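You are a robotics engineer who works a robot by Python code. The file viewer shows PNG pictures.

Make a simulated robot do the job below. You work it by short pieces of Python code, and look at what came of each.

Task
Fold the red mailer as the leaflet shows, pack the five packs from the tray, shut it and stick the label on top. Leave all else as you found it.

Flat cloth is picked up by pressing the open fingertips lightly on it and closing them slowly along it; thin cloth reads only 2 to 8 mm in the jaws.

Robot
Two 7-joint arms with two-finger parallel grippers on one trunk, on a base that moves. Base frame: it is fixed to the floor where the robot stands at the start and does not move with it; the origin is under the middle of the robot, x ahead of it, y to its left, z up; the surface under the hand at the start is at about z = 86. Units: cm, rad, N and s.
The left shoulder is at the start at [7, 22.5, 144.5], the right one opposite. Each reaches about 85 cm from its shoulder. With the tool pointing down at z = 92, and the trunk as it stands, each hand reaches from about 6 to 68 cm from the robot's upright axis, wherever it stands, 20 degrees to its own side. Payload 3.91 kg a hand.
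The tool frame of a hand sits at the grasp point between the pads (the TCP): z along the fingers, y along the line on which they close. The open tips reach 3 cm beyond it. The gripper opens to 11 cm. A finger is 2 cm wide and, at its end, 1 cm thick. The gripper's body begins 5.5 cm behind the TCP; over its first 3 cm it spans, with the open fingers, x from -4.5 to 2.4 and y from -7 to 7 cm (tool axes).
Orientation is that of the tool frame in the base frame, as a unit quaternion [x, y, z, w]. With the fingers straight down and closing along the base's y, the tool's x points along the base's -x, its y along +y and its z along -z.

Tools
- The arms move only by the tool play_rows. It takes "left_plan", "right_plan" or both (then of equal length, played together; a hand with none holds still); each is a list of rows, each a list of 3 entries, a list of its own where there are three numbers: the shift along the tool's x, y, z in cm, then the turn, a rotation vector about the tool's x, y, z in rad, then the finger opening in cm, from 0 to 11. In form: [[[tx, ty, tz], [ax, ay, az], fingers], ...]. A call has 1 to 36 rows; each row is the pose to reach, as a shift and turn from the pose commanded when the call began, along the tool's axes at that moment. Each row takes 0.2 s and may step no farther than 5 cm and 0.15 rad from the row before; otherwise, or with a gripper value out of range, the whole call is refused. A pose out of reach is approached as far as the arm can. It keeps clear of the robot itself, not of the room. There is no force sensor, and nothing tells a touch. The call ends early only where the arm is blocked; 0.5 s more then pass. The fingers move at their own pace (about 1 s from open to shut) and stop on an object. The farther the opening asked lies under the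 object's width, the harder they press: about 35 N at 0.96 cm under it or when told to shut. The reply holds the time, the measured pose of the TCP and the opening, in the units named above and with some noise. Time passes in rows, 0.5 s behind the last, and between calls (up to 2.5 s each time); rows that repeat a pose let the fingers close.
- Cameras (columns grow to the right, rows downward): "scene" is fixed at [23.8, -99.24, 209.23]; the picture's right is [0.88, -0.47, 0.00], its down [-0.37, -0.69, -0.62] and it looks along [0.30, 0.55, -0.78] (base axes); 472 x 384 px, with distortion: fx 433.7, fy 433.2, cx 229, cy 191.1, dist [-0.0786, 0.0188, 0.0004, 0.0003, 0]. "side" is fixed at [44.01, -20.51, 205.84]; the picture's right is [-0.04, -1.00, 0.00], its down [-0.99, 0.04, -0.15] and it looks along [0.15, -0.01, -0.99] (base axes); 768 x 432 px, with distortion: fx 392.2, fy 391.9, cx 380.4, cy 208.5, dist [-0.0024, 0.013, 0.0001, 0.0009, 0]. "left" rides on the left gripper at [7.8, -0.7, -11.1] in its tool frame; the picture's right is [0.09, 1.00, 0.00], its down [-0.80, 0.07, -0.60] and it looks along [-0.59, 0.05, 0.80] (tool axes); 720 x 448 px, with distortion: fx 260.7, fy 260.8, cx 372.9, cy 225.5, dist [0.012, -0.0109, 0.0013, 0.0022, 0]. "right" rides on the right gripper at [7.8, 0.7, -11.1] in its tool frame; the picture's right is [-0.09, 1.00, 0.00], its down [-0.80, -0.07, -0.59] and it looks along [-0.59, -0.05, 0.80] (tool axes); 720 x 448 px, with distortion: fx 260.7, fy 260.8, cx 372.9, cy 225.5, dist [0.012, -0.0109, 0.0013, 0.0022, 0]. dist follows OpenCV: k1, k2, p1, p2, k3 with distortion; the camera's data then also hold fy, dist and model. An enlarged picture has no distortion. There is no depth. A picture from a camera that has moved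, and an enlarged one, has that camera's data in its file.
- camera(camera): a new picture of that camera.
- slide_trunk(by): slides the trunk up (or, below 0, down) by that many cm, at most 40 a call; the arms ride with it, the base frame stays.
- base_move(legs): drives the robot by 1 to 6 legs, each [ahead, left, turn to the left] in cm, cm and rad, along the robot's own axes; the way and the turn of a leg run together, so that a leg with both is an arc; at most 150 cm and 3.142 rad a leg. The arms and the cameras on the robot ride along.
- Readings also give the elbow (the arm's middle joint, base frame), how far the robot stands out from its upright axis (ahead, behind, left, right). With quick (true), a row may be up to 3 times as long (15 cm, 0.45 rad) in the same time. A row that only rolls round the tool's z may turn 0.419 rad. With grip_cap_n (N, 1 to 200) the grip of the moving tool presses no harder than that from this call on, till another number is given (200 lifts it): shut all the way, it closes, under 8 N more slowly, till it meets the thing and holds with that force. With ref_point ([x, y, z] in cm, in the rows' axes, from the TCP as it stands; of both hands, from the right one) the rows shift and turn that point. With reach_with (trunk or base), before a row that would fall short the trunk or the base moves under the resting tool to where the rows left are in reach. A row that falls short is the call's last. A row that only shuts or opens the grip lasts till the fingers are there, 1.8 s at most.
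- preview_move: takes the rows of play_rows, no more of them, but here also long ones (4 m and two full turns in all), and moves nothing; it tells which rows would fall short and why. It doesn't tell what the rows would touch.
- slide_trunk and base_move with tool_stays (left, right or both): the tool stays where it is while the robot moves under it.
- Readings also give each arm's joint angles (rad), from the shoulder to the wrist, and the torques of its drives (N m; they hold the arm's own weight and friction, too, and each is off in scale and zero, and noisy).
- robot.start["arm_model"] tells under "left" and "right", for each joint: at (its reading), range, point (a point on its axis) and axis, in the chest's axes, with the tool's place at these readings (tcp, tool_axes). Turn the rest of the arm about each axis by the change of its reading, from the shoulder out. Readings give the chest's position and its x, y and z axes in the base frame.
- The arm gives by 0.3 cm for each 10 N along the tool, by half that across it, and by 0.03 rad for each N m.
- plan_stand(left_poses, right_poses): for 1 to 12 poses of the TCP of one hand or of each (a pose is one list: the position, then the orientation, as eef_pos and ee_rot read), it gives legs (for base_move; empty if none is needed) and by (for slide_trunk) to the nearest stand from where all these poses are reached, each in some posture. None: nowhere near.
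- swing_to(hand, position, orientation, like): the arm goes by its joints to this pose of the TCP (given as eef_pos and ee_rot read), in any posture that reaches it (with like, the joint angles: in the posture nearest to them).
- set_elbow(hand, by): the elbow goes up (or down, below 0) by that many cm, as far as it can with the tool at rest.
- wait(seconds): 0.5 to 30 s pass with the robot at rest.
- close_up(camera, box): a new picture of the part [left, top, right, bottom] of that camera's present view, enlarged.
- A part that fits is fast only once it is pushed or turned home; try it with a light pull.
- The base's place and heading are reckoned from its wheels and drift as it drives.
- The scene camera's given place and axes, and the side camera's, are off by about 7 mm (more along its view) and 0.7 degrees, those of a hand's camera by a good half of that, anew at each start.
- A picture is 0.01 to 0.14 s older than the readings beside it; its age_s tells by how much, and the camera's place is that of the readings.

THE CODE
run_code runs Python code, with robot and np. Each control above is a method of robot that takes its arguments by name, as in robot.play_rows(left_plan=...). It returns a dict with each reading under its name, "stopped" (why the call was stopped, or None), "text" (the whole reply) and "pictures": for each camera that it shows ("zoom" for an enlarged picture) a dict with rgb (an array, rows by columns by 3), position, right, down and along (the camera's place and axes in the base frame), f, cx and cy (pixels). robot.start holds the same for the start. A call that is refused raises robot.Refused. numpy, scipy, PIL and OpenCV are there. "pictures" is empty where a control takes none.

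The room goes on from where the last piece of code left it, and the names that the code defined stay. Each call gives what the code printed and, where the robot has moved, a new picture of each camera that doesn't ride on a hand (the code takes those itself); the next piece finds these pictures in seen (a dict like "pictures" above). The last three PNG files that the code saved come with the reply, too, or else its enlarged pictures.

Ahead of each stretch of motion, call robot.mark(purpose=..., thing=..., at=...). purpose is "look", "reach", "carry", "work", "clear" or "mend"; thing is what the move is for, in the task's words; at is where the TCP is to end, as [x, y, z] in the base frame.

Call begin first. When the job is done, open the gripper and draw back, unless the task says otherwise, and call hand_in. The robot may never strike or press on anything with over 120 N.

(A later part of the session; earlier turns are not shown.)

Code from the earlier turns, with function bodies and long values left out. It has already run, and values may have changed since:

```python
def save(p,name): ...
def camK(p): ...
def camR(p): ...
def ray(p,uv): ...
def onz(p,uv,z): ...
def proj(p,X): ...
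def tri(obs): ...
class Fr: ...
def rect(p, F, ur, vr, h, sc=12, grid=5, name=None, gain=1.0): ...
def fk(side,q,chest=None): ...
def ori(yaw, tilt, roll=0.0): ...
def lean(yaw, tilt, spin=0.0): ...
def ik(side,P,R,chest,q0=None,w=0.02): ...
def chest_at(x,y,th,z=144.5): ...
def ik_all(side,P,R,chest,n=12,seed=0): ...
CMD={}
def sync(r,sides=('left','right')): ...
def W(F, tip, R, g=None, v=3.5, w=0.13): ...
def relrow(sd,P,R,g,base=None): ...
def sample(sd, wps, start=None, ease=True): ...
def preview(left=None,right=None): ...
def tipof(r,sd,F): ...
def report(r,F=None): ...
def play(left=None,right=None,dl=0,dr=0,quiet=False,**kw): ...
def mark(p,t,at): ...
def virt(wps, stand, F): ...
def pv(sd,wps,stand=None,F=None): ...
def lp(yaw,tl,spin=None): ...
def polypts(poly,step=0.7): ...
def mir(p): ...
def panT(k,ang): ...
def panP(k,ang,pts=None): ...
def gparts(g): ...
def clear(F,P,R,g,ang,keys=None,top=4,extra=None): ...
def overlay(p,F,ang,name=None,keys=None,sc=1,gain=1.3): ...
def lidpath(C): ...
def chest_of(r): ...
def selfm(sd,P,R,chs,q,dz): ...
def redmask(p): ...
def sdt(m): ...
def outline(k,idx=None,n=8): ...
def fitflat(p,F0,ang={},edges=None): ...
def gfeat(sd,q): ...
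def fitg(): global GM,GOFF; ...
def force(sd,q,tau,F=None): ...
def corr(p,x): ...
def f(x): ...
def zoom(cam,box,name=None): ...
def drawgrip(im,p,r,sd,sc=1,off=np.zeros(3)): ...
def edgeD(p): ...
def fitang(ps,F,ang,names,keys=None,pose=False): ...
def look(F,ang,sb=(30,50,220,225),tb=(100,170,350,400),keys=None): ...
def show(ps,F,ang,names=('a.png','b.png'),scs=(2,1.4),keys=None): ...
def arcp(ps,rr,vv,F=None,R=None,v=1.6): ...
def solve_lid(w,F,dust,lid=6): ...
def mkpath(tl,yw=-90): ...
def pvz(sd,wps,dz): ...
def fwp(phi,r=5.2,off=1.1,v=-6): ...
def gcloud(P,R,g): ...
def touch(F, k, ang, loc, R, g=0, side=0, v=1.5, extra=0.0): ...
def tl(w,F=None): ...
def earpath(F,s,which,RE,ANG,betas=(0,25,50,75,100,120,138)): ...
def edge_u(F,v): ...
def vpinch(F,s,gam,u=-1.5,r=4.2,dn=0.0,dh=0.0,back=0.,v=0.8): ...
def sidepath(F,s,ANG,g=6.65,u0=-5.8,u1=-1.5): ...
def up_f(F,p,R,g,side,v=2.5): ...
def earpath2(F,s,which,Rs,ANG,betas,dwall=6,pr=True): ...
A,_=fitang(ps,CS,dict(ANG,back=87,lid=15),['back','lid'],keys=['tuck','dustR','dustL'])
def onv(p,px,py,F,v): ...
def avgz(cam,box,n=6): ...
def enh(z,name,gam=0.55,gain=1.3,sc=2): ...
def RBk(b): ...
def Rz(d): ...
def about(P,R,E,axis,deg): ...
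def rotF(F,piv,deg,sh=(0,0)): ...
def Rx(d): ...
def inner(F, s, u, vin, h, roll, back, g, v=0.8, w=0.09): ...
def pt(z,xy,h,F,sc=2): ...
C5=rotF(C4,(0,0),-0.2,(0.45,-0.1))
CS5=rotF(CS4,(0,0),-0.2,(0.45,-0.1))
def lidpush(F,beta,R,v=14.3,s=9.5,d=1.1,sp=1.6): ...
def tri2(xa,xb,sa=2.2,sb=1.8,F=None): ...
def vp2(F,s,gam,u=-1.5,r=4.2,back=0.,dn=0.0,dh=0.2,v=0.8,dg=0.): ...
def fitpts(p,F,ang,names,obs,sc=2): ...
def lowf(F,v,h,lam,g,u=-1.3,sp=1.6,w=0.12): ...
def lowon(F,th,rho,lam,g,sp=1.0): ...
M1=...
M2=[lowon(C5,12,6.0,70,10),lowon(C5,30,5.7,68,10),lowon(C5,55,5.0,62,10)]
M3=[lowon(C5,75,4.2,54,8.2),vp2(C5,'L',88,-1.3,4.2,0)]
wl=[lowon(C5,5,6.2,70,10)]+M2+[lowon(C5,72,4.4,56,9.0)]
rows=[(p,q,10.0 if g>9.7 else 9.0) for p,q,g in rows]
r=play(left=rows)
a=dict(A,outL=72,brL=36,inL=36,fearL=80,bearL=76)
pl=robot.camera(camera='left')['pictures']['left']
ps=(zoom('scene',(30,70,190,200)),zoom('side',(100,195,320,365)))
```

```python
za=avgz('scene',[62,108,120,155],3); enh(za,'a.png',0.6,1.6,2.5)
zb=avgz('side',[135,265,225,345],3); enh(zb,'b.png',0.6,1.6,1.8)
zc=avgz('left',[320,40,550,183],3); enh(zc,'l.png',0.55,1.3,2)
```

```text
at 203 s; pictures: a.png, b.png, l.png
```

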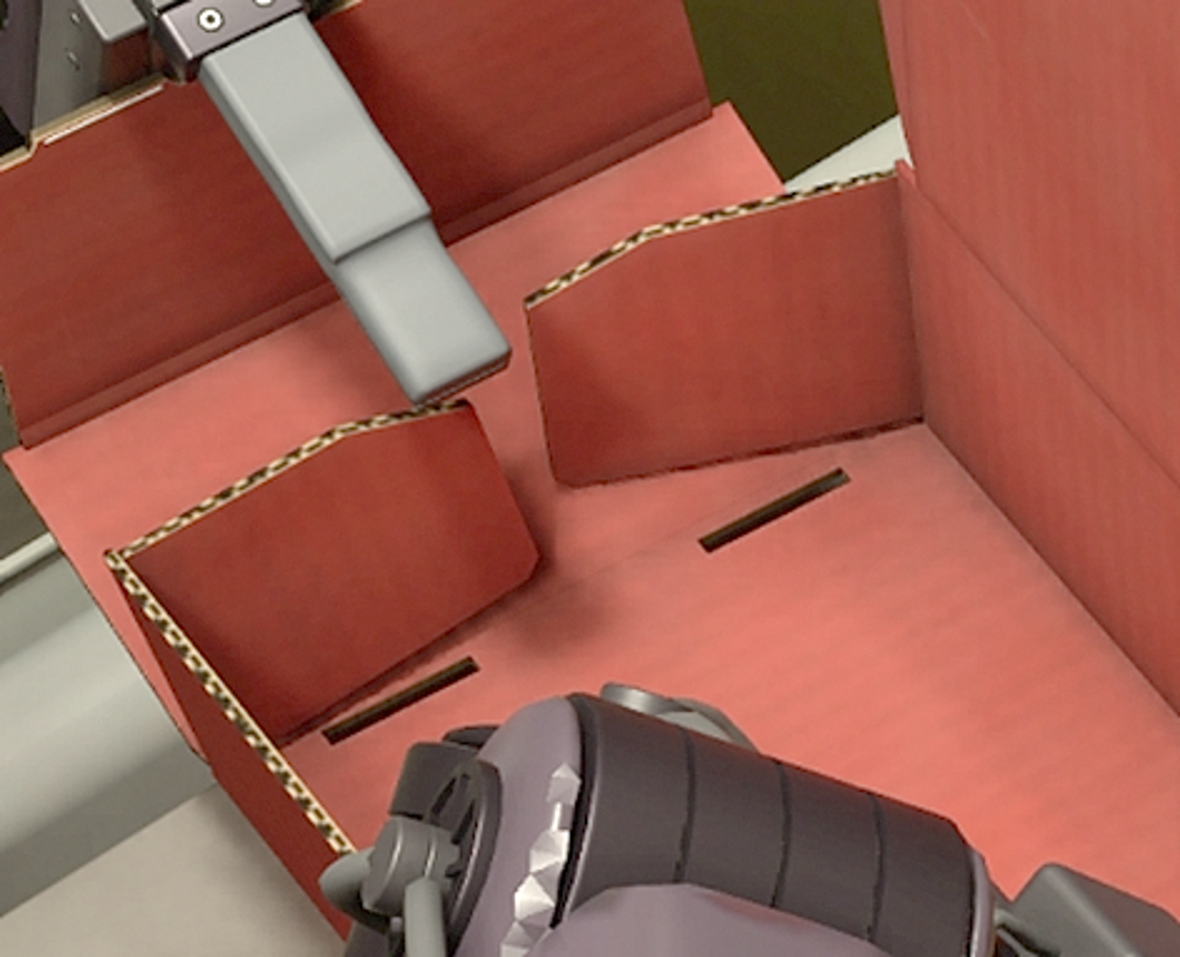

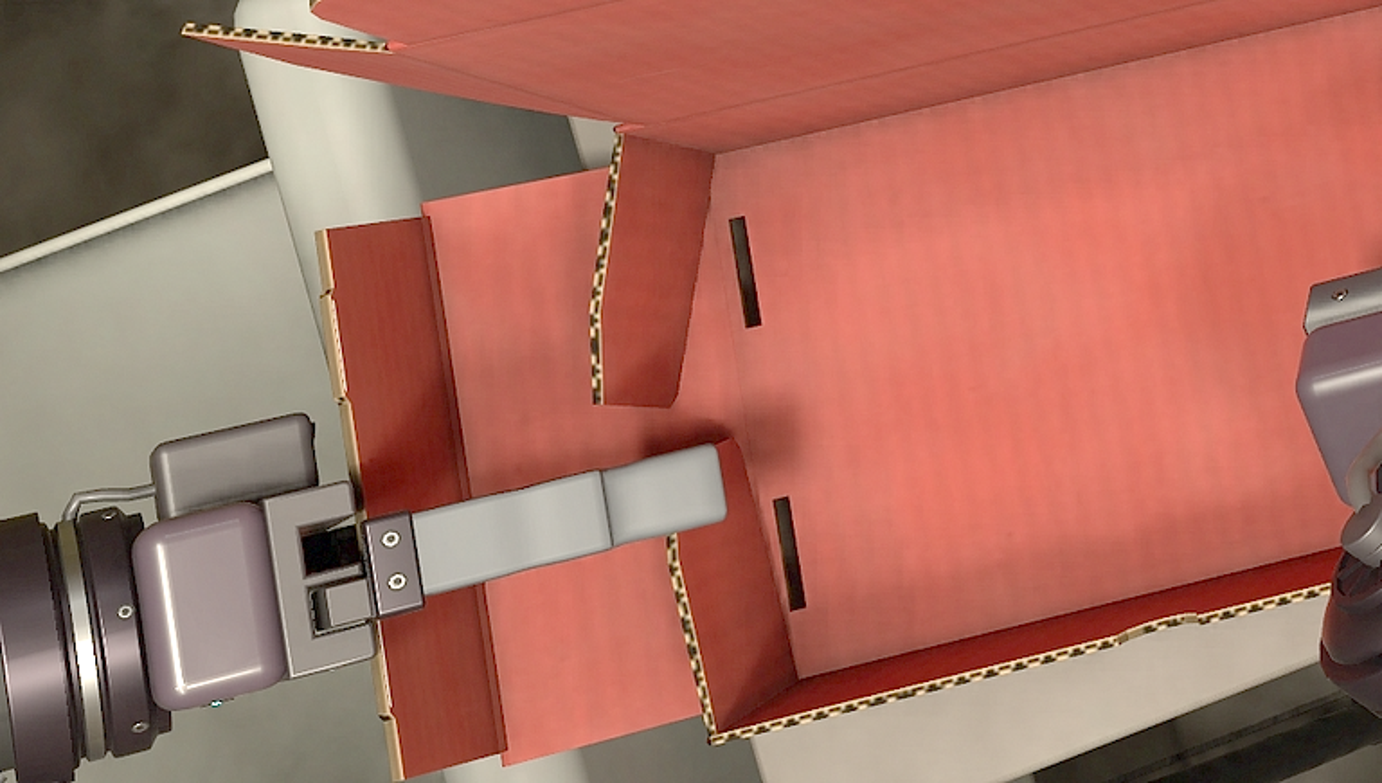

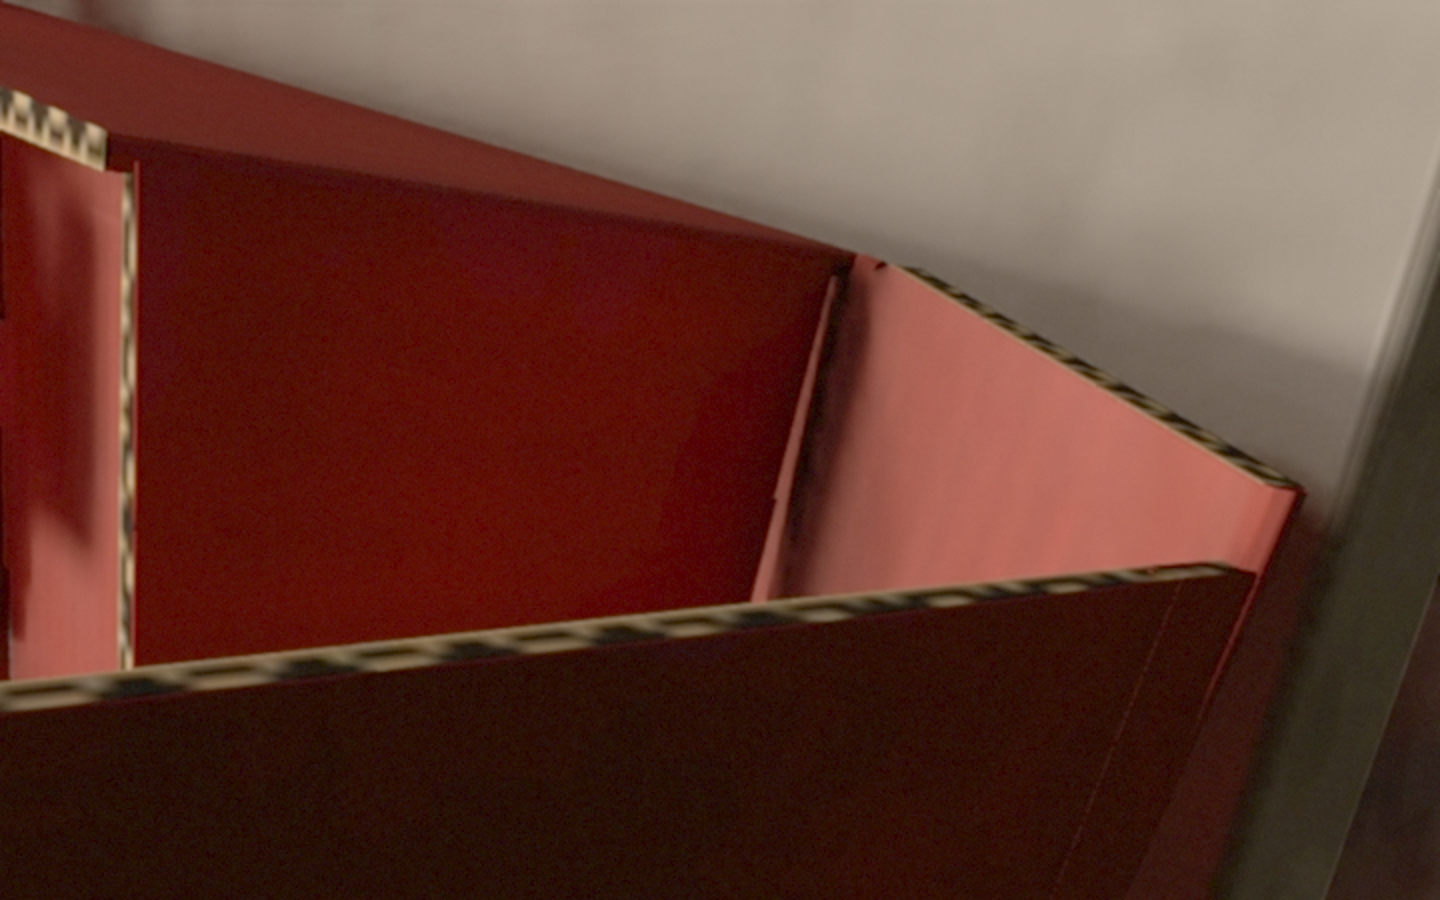

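```python
def apexon(F,th,lam,g,d=1.2,u=3.0,sp=1.0,w=0.09):
    t=np.radians(th); l=np.radians(lam); ap=np.array([12.2+7.35*np.cos(t),0.2+7.35*np.sin(t)])+0.13*np.array([np.cos(l),-np.sin(l)])
    LT=ap-d*np.array([np.sin(l),np.cos(l)]); return lowf(F,LT[0],LT[1],lam,g,u=u,sp=sp,w=w)
N1=[lowf(C5,15.6,2.4,57,9,sp=1.2),lowf(C5,17.2,1.1,58,9,sp=1.2),lowf(C5,19.0,-0.7,58,9,sp=1.2)]
N2=[lowf(C5,19.0,-0.7,57,6.4,sp=0.5),lowf(C5,19.0,-0.7,55,6.4,u=3.0,sp=1.6)]
N3=[apexon(C5,9,43,6.4),apexon(C5,20,33,6.4),apexon(C5,32,24,6.4),apexon(C5,45,17,6.4)]
N4=[apexon(C5,52,36,9.5),lowf(C5,15.4,5.0,56,9.5,u=3.0,sp=1.0),lowf(C5,13.6,4.2,54,8.4,u=3.0,sp=1.0),vp2(C5,'L',88,3.0,4.2,0)]
print(pv('left',N1+N2+N3+N4))
A.update(fearL=87,bearL=73)
for w,(o,i,e) in zip(N2+N3+N4,[(3,33,73),(3,33,73),(9,33,73),(20,33,73),(32,33,73),(45,33,73),(52,33,85),(60,33,86),(74,36,88),(90,44,90)]):
    a=dict(A,outL=o,brL=i,inL=i,bearL=e); print(tl(w,C5),clear(C5,w['P'],w['R'],w['g'],a,top=5))
```

```text
every row is in reach
[-1.3 17.3  2. ] [(0.7, 'brL', 'tip+'), (0.7, 'inL', 'body'), (0.7, 'inL', 'tip+'), (0.7, 'outL', 'tip+'), (0.8, 'brL', 'fin+')]
[ 3.  17.2  1.9] [(0.5, 'inL', 'body'), (0.6, 'brL', 'tip+'), (0.6, 'inL', 'tip+'), (0.6, 'outL', 'tip+'), (0.7, 'brL', 'fin+')]
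[ 3.  16.4  2.6] [(-0.2, 'bearL', 'tip-'), (-0.0, 'brL', 'tip+'), (-0.0, 'inL', 'tip+'), (0.0, 'outL', 'tip+'), (0.1, 'inL', 'body')]
[ 3.  15.9  3.4] [(-0.5, 'bearL', 'tip-'), (0.0, 'brL', 'tip+'), (0.0, 'inL', 'tip+'), (0.0, 'outL', 'tip+'), (0.2, 'bearL', 'fin-')]
[ 3.  15.1  4.2] [(0.1, 'brL', 'tip+'), (0.1, 'inL', 'tip+'), (0.1, 'outL', 'tip+'), (0.2, 'inL', 'fin+'), (0.3, 'brL', 'fin+')]
[ 3.  14.1  5.1] [(0.1, 'brL', 'tip+'), (0.1, 'inL', 'tip+'), (0.1, 'outL', 'tip+'), (0.3, 'brL', 'fin+'), (0.3, 'inL', 'fin+')]
[ 3.  12.3  7.7] [(0.1, 'brL', 'tip+'), (0.1, 'outL', 'tip+'), (0.4, 'inL', 'tip+'), (0.5, 'brL', 'fin+'), (0.5, 'inL', 'fin+')]
[ 3.  12.7  8.9] [(0.3, 'outL', 'tip+'), (0.5, 'inL', 'tip-'), (0.9, 'inL', 'fin-'), (1.0, 'brL', 'tip+'), (1.2, 'brL', 'fin+')]
[ 3.  11.1  7.6] [(-0.2, 'inL', 'tip-'), (0.3, 'outL', 'tip+'), (1.4, 'bearL', 'tip+'), (1.4, 'outL', 'fin+'), (1.6, 'inL', 'fin-')]
[3.  9.9 5.9] [(0.2, 'outL', 'tip+'), (0.4, 'bearL', 'tip+'), (0.5, 'inL', 'tip-'), (1.6, 'outL', 'fin+'), (1.8, 'bearL', 'fin+')]
at 203 s; pictures: scene, side
```

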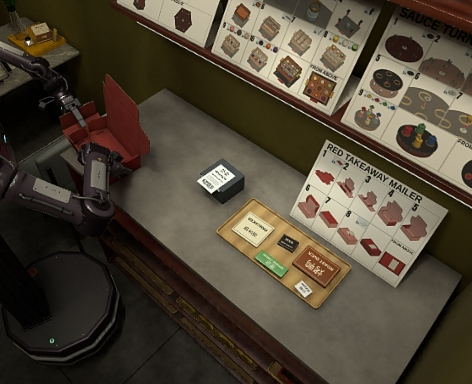

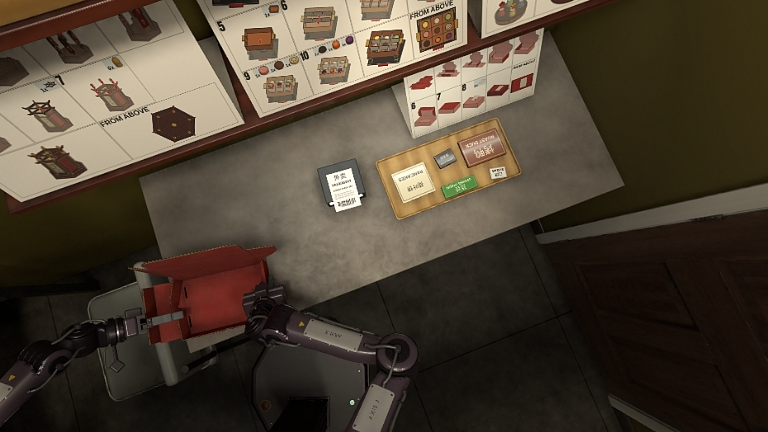

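```python
a=sample('left',N1); b=sample('left',N2,start=a[-1],ease=False)
rows=[(p,q,9.0) for p,q,g in a[:-1]]+[(a[-1][0],a[-1][1],6.4)]+[(p,q,6.4) for p,q,g in b]
mark('mend','left ear of the mailer',N2[-1])
r=play(left=rows)
print(force('left',r['left_joint angles'],r['left_joint torques']))
a=dict(A,outL=3,brL=33,inL=33)
pl=robot.camera(camera='left')['pictures']['left']; overlay(pl,C5,a,'l.png',sc=2,gain=1.6,keys=['outL','brL','inL','fearL','bearL','front']);
ps=(zoom('scene',(50,100,150,185)),zoom('side',(130,255,290,350)))
show(ps,CS5,a,scs=(2.2,1.8),keys=['outL','brL','inL','fearL','bearL','front'])
```

```text
left tip [ 3.44 16.31  1.97] dev [0.02 0.07 0.05] drot [-0.001  0.004 -0.007] g 6.47 elbow [-19.  43.  42.] 
    q [1.066, 1.346, -1.868, 1.543, -0.332, 0.785, 2.126] tau [8.15, 5.9, 4.39, 1.3, 0.7, 0.86, -0.01]
right tip [  4.63 -12.36   1.73] dev [0.12 0.11 0.04] drot [ 0.018 -0.001 -0.014] g 0.89 elbow [-20. -44.  29.] 
    q [0.866, 0.461, -1.497, 1.785, -0.759, -1.108, 2.082] tau [14.0, 0.64, 2.09, 1.83, 0.45, -0.33, -0.25]
t 206.8 stopped None chest z 132.69 base [-4.42, 12.3, -0.004]
[-0.9  0.8 -0.8]
at 207 s; pictures: scene, side, l.png, a.png, b.png
```

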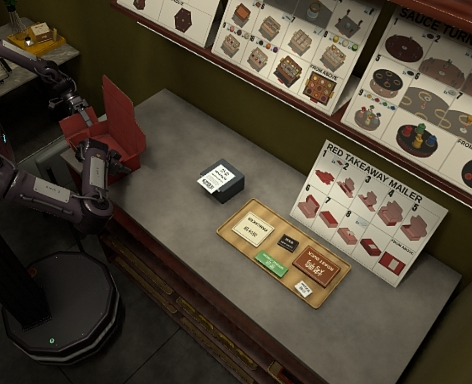

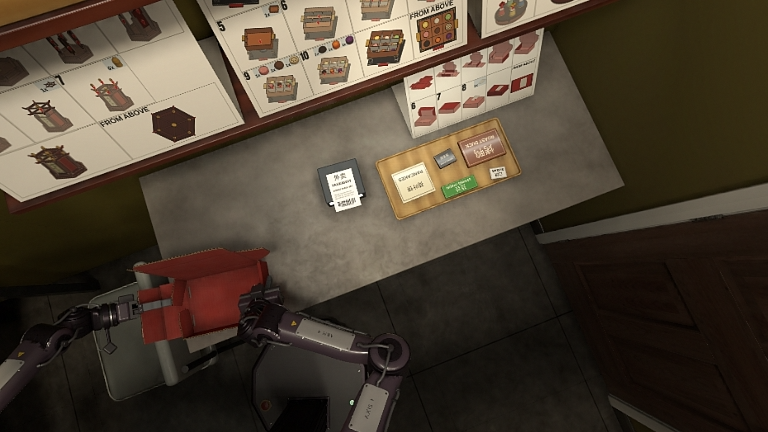

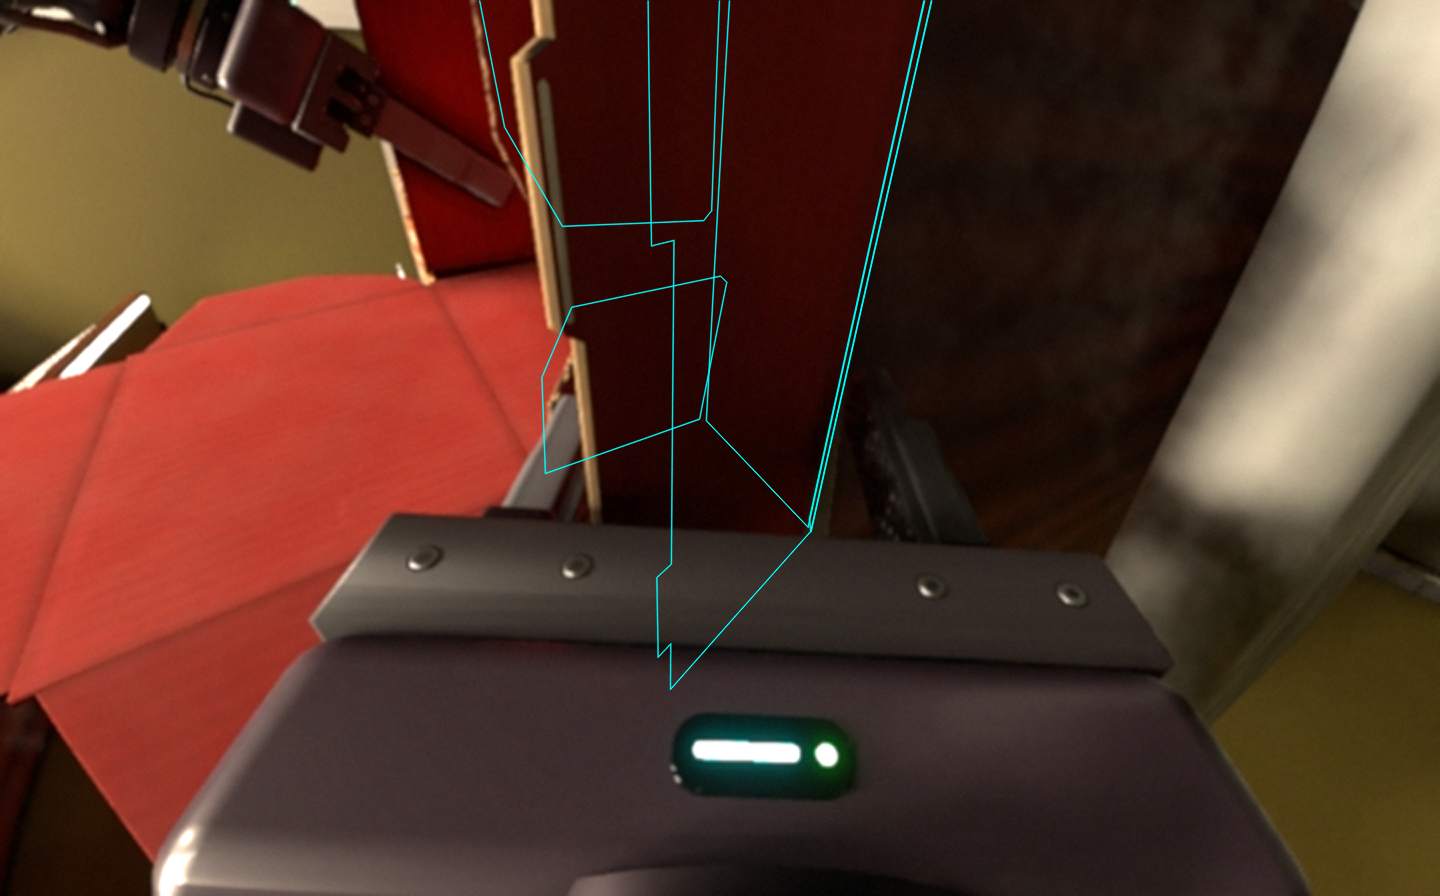

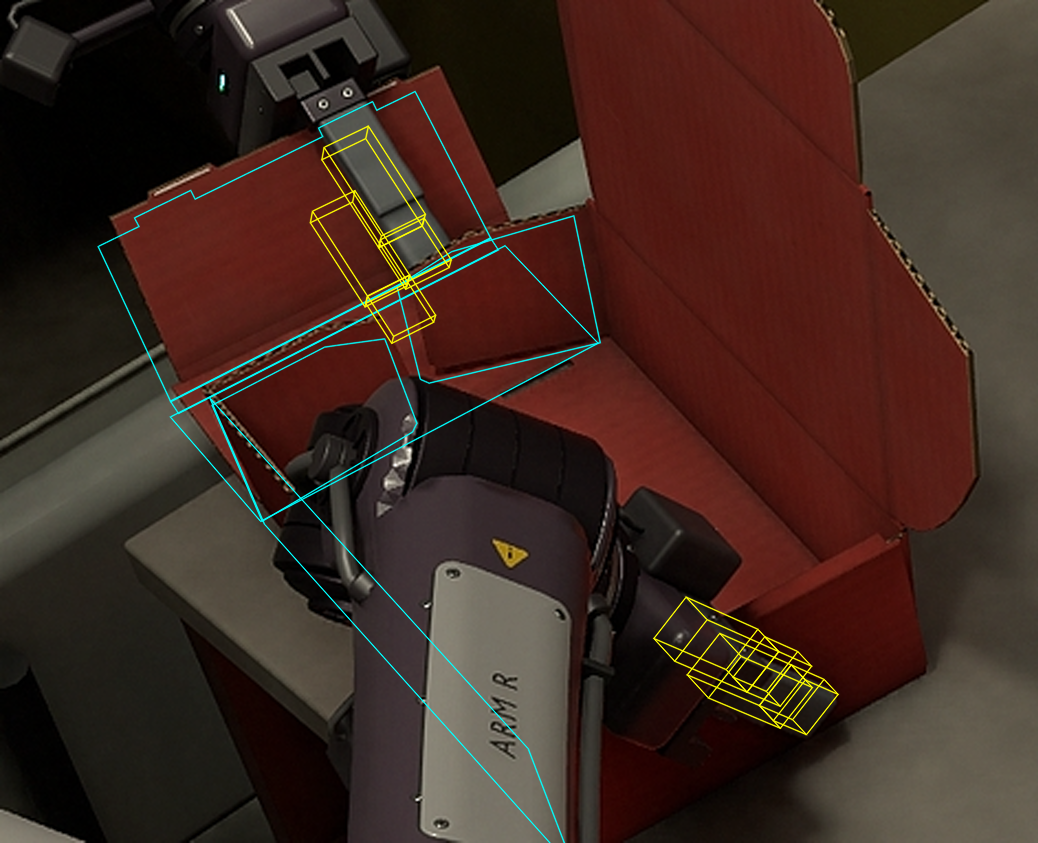

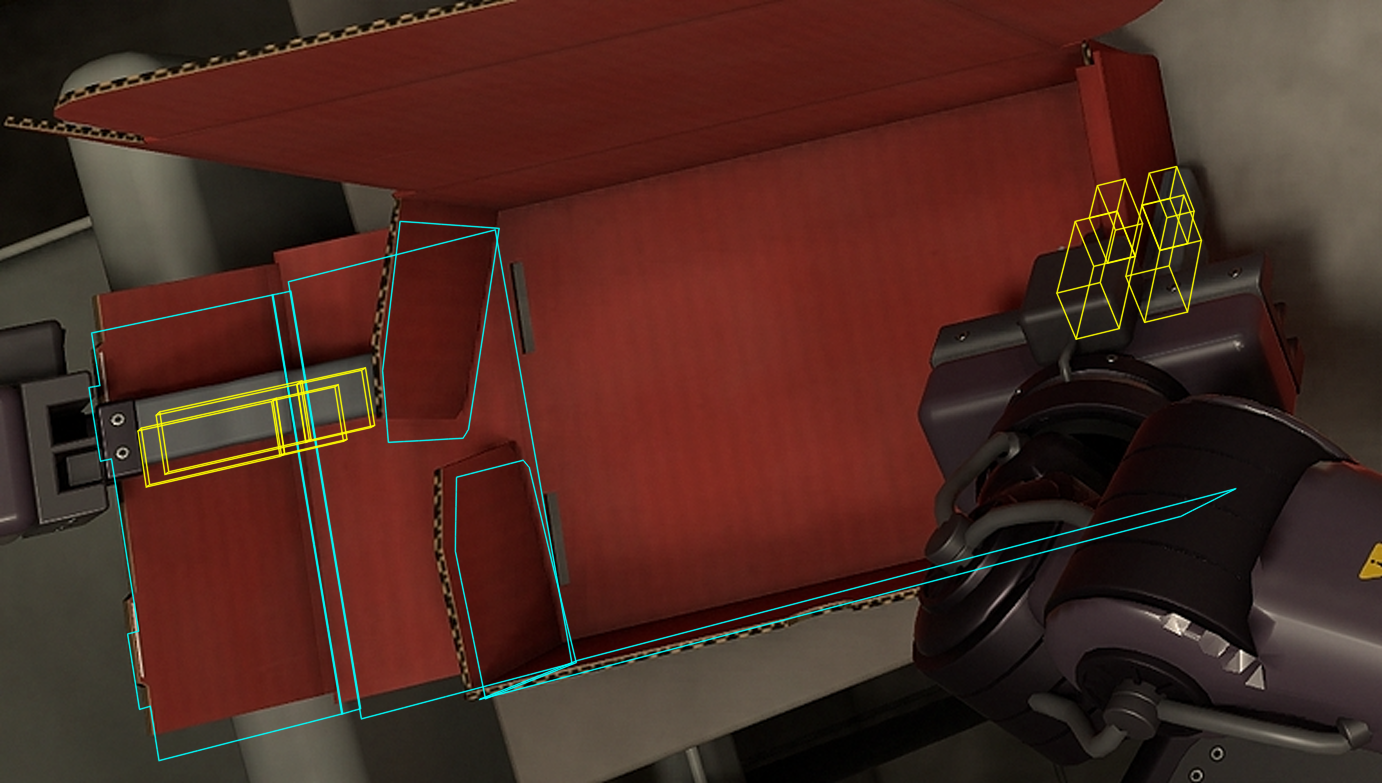

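```python
C6=rotF(C5,(3,-11.7),-0.9,(0.1,0.25)); CS6=rotF(CS5,(3,-11.7),-0.9,(0.3,0.15))
N3=[apexon(C6,8,44,6.4),apexon(C6,19,33,6.4),apexon(C6,32,24,6.4),apexon(C6,45,17,6.4)]
mark('work','left side wall of the mailer',N3[-1])
r=play(left=N3)
print(force('left',r['left_joint angles'],r['left_joint torques']))
a=dict(A,outL=45,brL=36,inL=36,bearL=110)
pl=robot.camera(camera='left')['pictures']['left']; overlay(pl,C6,a,'l.png',sc=1.5,gain=1.6,keys=['outL','brL','inL','fearL','bearL','front']);
ps=(zoom('scene',(50,100,150,185)),zoom('side',(130,255,290,350)))
show(ps,CS6,a,scs=(2.2,1.5),keys=['outL','brL','inL','fearL','bearL','front'])
```

```text
left tip [ 4.15 13.55  5.28] dev [0.11 0.08 0.13] drot [0.005 0.003 0.001] g 6.45 elbow [-15.  41.  44.] 
    q [1.421, 1.244, -1.833, 1.897, -0.986, 0.03, 2.377] tau [10.58, 0.79, 5.73, 2.23, 0.93, 0.96, -0.04]
right tip [  4.51 -12.68   1.7 ] dev [ 0.   -0.2   0.01] drot [ 0.023 -0.003 -0.022] g 0.89 elbow [-20. -44.  29.] 
    q [0.867, 0.468, -1.496, 1.792, -0.756, -1.108, 2.086] tau [13.03, -1.37, 3.19, 2.53, -0.22, 0.16, -0.43]
t 208.9 stopped None chest z 132.72 base [-4.42, 12.3, -0.004]
[-1.  -2.4  0.7]
at 209 s; pictures: scene, side, l.png, a.png, b.png
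```

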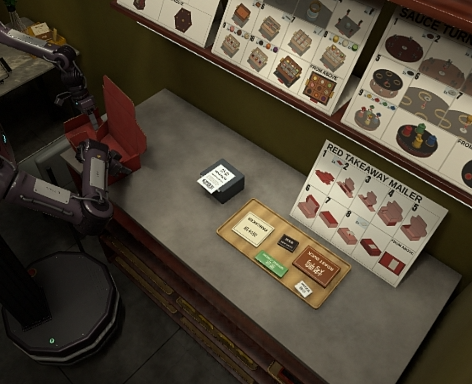

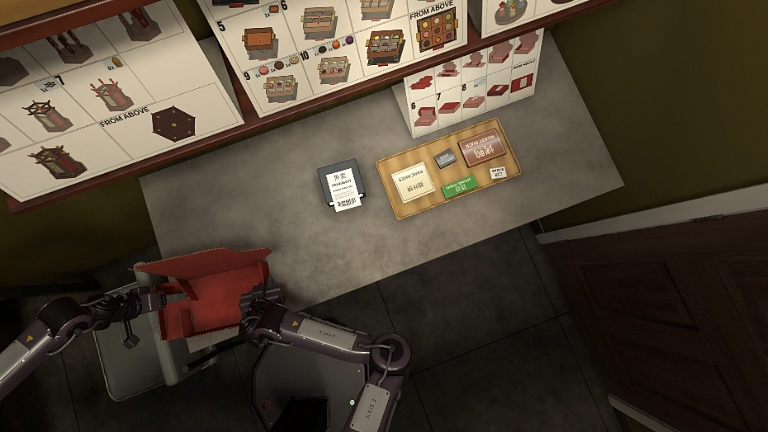

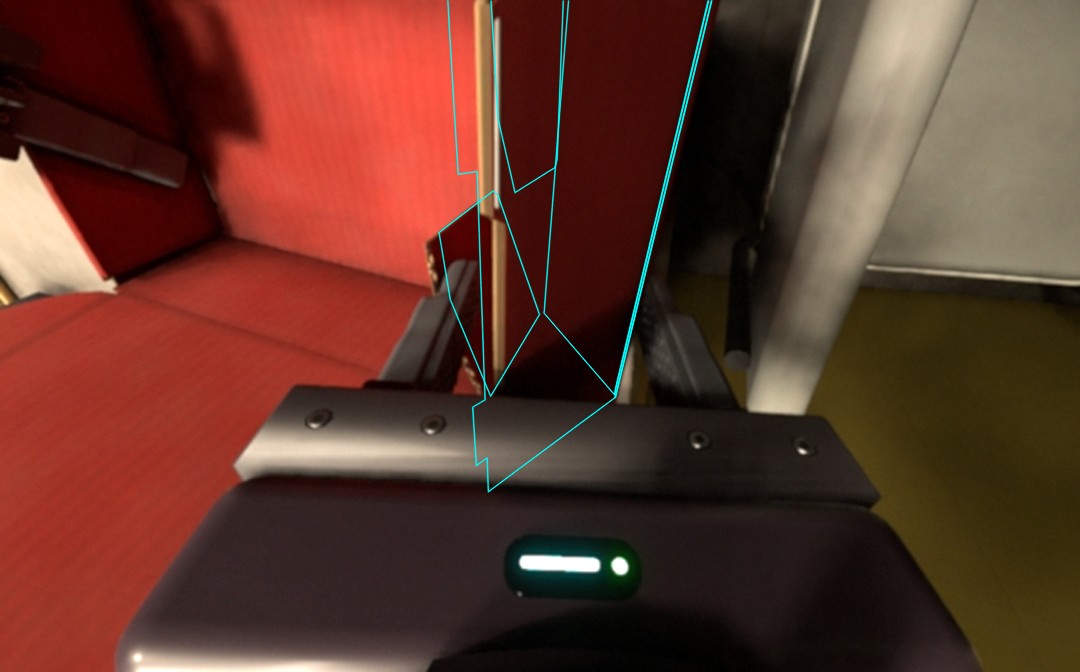

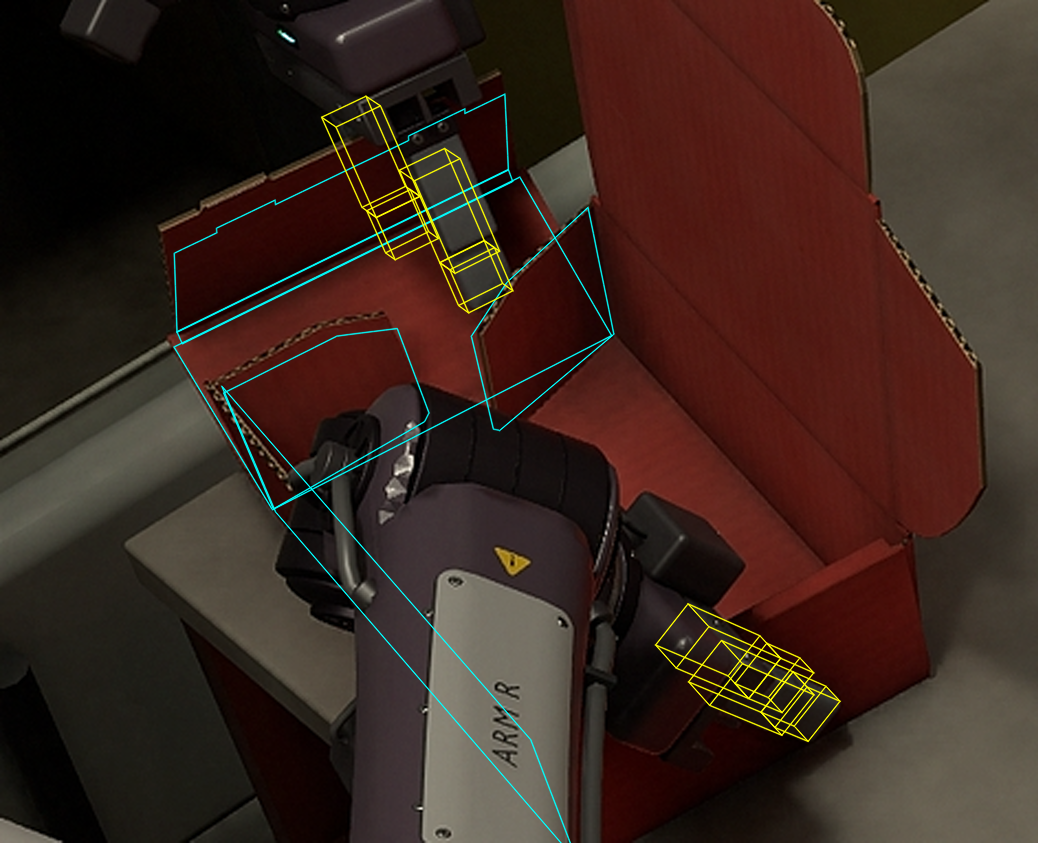

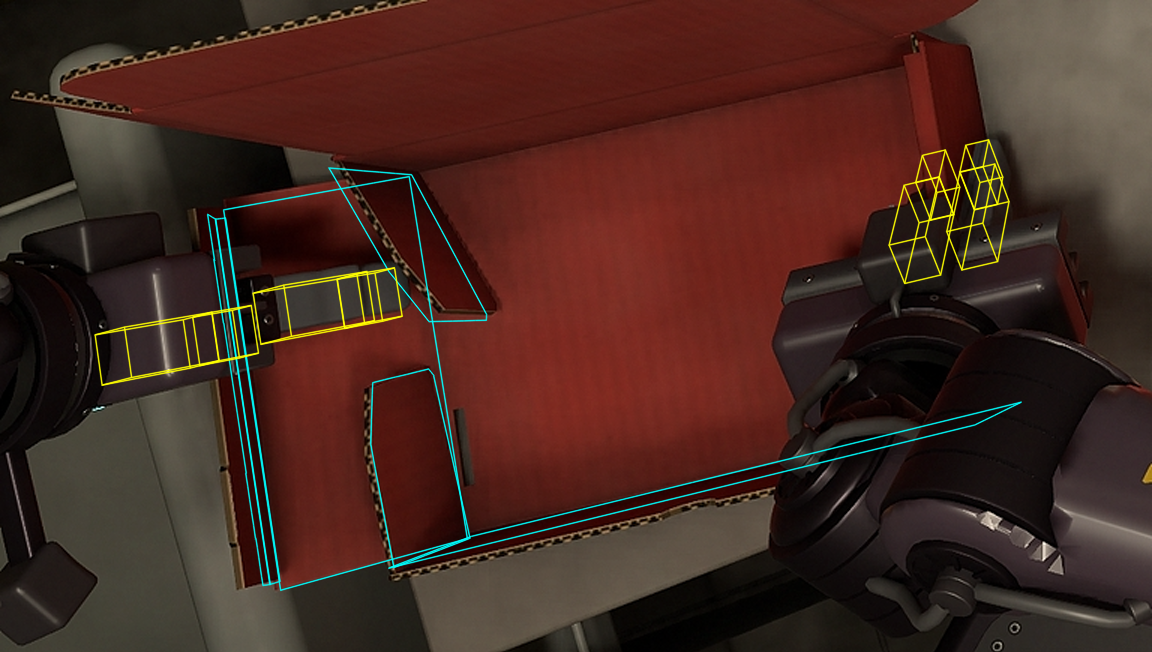

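```python
N4=[apexon(C6,53,36,9.6),lowf(C6,15.3,5.0,57,9.6,u=3.0,sp=1.0),lowf(C6,13.9,4.4,57,9.6,u=3.0,sp=0.8)]
N5=[lowf(C6,12.9,3.9,52,7.8,u=3.0,sp=0.8),vp2(C6,'L',88,3.0,4.2,0)]
a=[(p,q,9.6) for p,q,g in sample('left',N4)]
b=sample('left',N5,start=a[-1],ease=False)
print([round(x[2],1) for x in b])
mark('work','left side wall of the mailer',N5[-1])
r=play(left=a+b)
print(force('left',r['left_joint angles'],r['left_joint torques']))
a=dict(A,outL=90,brL=44,inL=44,bearL=90,fearL=90)
pl=robot.camera(camera='left')['pictures']['left']; overlay(pl,C6,a,'l.png',sc=1.5,gain=1.6,keys=['outL','brL','inL','fearL','bearL','front']);
ps=(zoom('scene',(50,100,150,185)),zoom('side',(130,255,290,350)))
show(ps,CS6,a,scs=(2.2,1.5),keys=['outL','brL','inL','fearL','bearL','front'])
```

```text
[8.8, 8.1, 7.4, 6.8]
left tip [ 4.24 10.58  5.5 ] dev [ 0.11  1.15 -0.3 ] drot [0.065 0.003 0.004] g 7.74 elbow [-18.  42.  43.] 
    q [1.234, 1.349, -1.798, 1.806, -0.607, 0.407, 2.232] tau [11.34, -6.7, 7.52, 11.37, 3.55, 6.14, 0.13]
right tip [  4.58 -13.38   1.65] dev [ 0.06 -0.86 -0.05] drot [ 0.005 -0.006 -0.02 ] g 0.9 elbow [-20. -45.  29.] 
    q [0.873, 0.483, -1.497, 1.794, -0.761, -1.105, 2.08] tau [9.56, -8.88, 3.54, 6.3, 0.94, 2.53, 0.06]
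t 212.3 stopped None chest z 132.5 base [-4.42, 12.3, -0.004]
[ -7.3 -20.4  10.7]
at 212 s; pictures: scene, side, l.png, a.png, b.png
```

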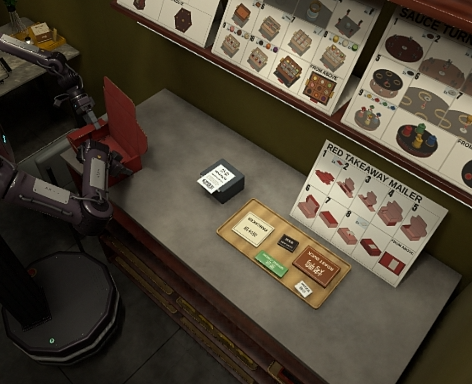

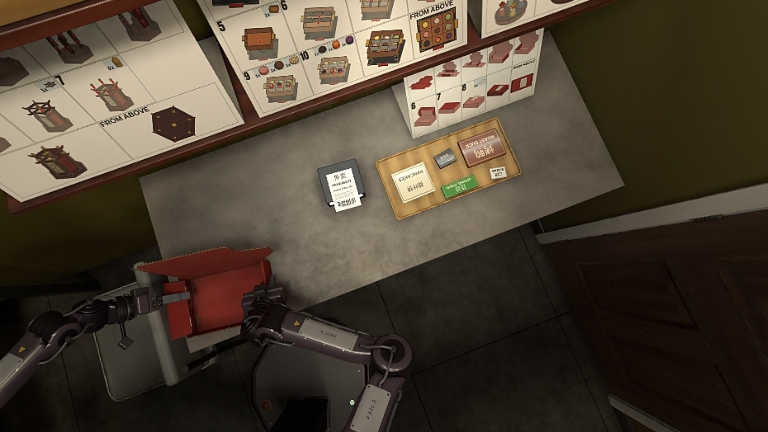

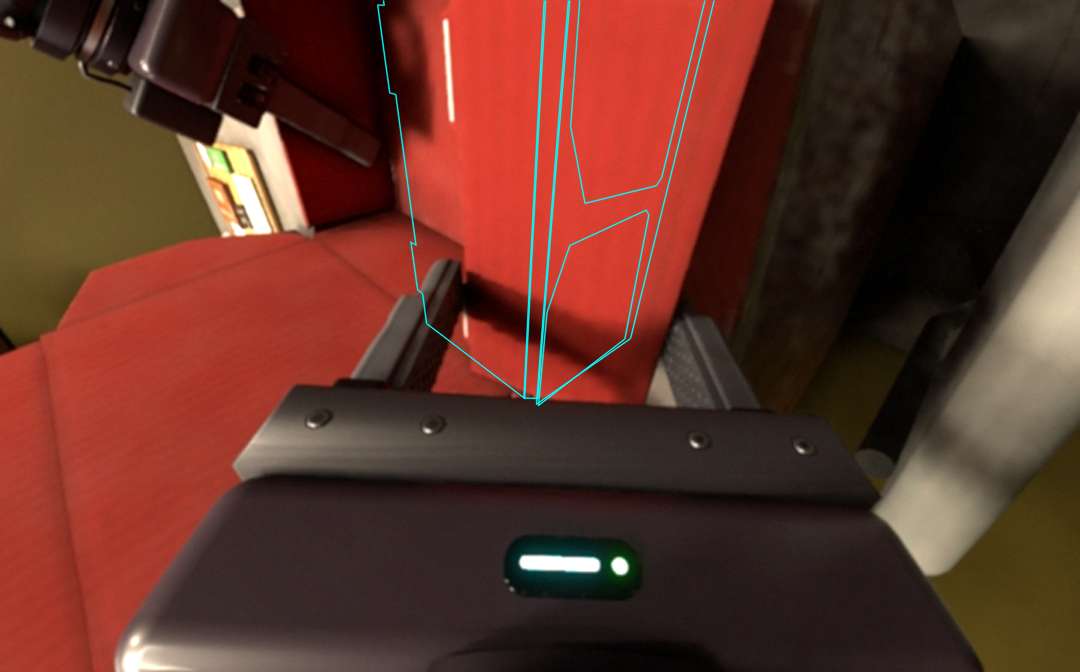

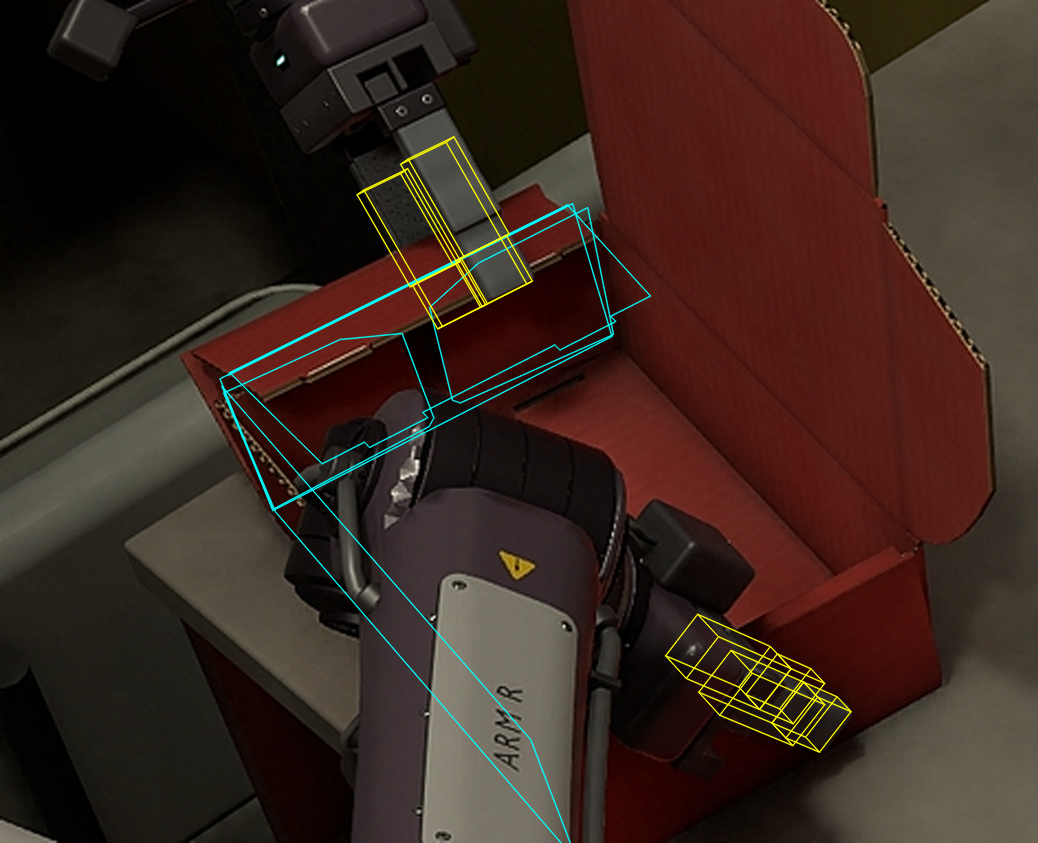

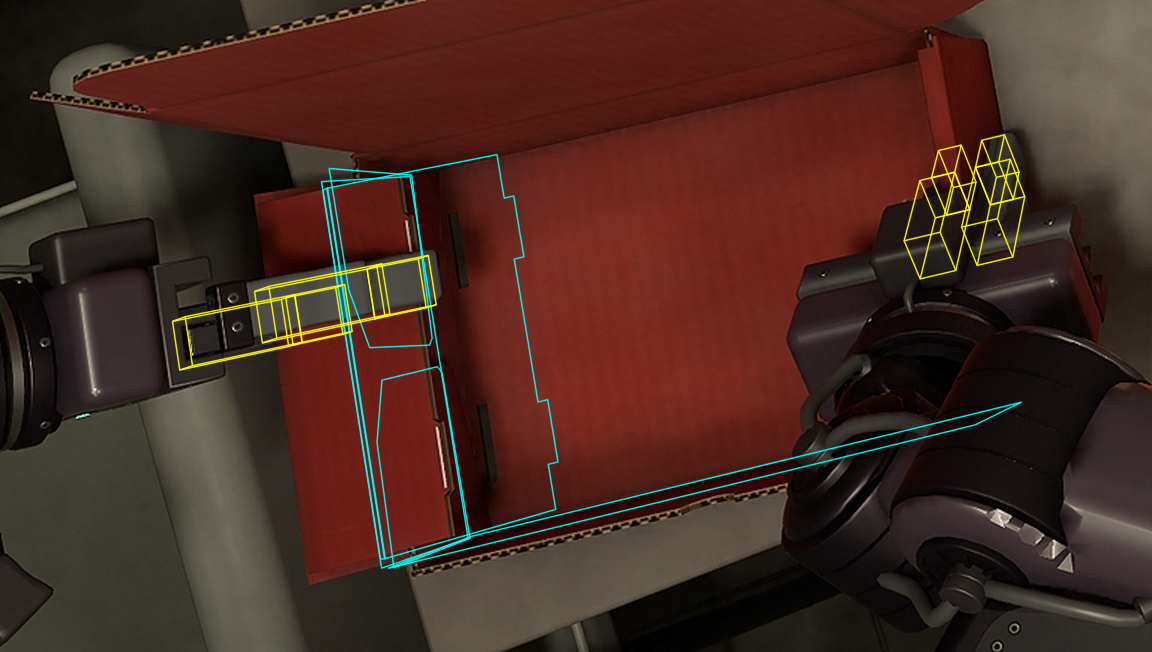

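```python
P,R,g=CMD['left']
Q1=[lowf(C6,14.3,4.5,55,10.6,u=3.0,sp=0.9),lowf(C6,13.4,4.5,53,10.6,u=3.0,sp=0.6),lowf(C6,12.6,4.3,50,10.6,u=3.0,sp=0.5)]
rows=[(P,R,10.6)]*2+[(p,q,10.6) for p,q,g in sample('left',Q1,start=(P,R,10.6))]
mark('mend','left side wall of the mailer',Q1[-1])
r=play(left=rows)
print(force('left',r['left_joint angles'],r['left_joint torques']))
a=dict(A,outL=87,brL=36,inL=36,bearL=90,fearL=90)
pl=robot.camera(camera='left')['pictures']['left']; overlay(pl,C6,a,'l.png',sc=1.5,gain=1.6,keys=['outL','brL','inL','fearL','bearL','front']);
ps=(zoom('scene',(50,100,150,185)),zoom('side',(130,255,290,350)))
show(ps,CS6,a,scs=(2.2,1.5),keys=['outL','brL','inL','fearL','bearL','front'])
```

```text
left tip [4.13 8.5  8.43] dev [-0.02 -0.05  0.07] drot [ 0.001  0.002 -0.001] g 10.69 elbow [-19.  43.  43.] 
    q [1.204, 1.377, -1.756, 1.834, -0.536, 0.506, 2.26] tau [8.88, 2.72, 5.41, 3.42, 1.1, 1.41, -0.04]
right tip [  4.53 -12.64   1.63] dev [ 0.01 -0.16 -0.07] drot [ 0.019 -0.005 -0.016] g 0.89 elbow [-20. -44.  29.] 
    q [0.869, 0.466, -1.501, 1.791, -0.752, -1.108, 2.082] tau [13.22, -0.55, 2.6, 2.44, 0.05, -0.02, -0.31]
t 215.6 stopped None chest z 132.63 base [-4.42, 12.3, -0.004]
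[-2.3 -1.   1. ]
at 216 s; pictures: scene, side, l.png, a.png, b.png
```

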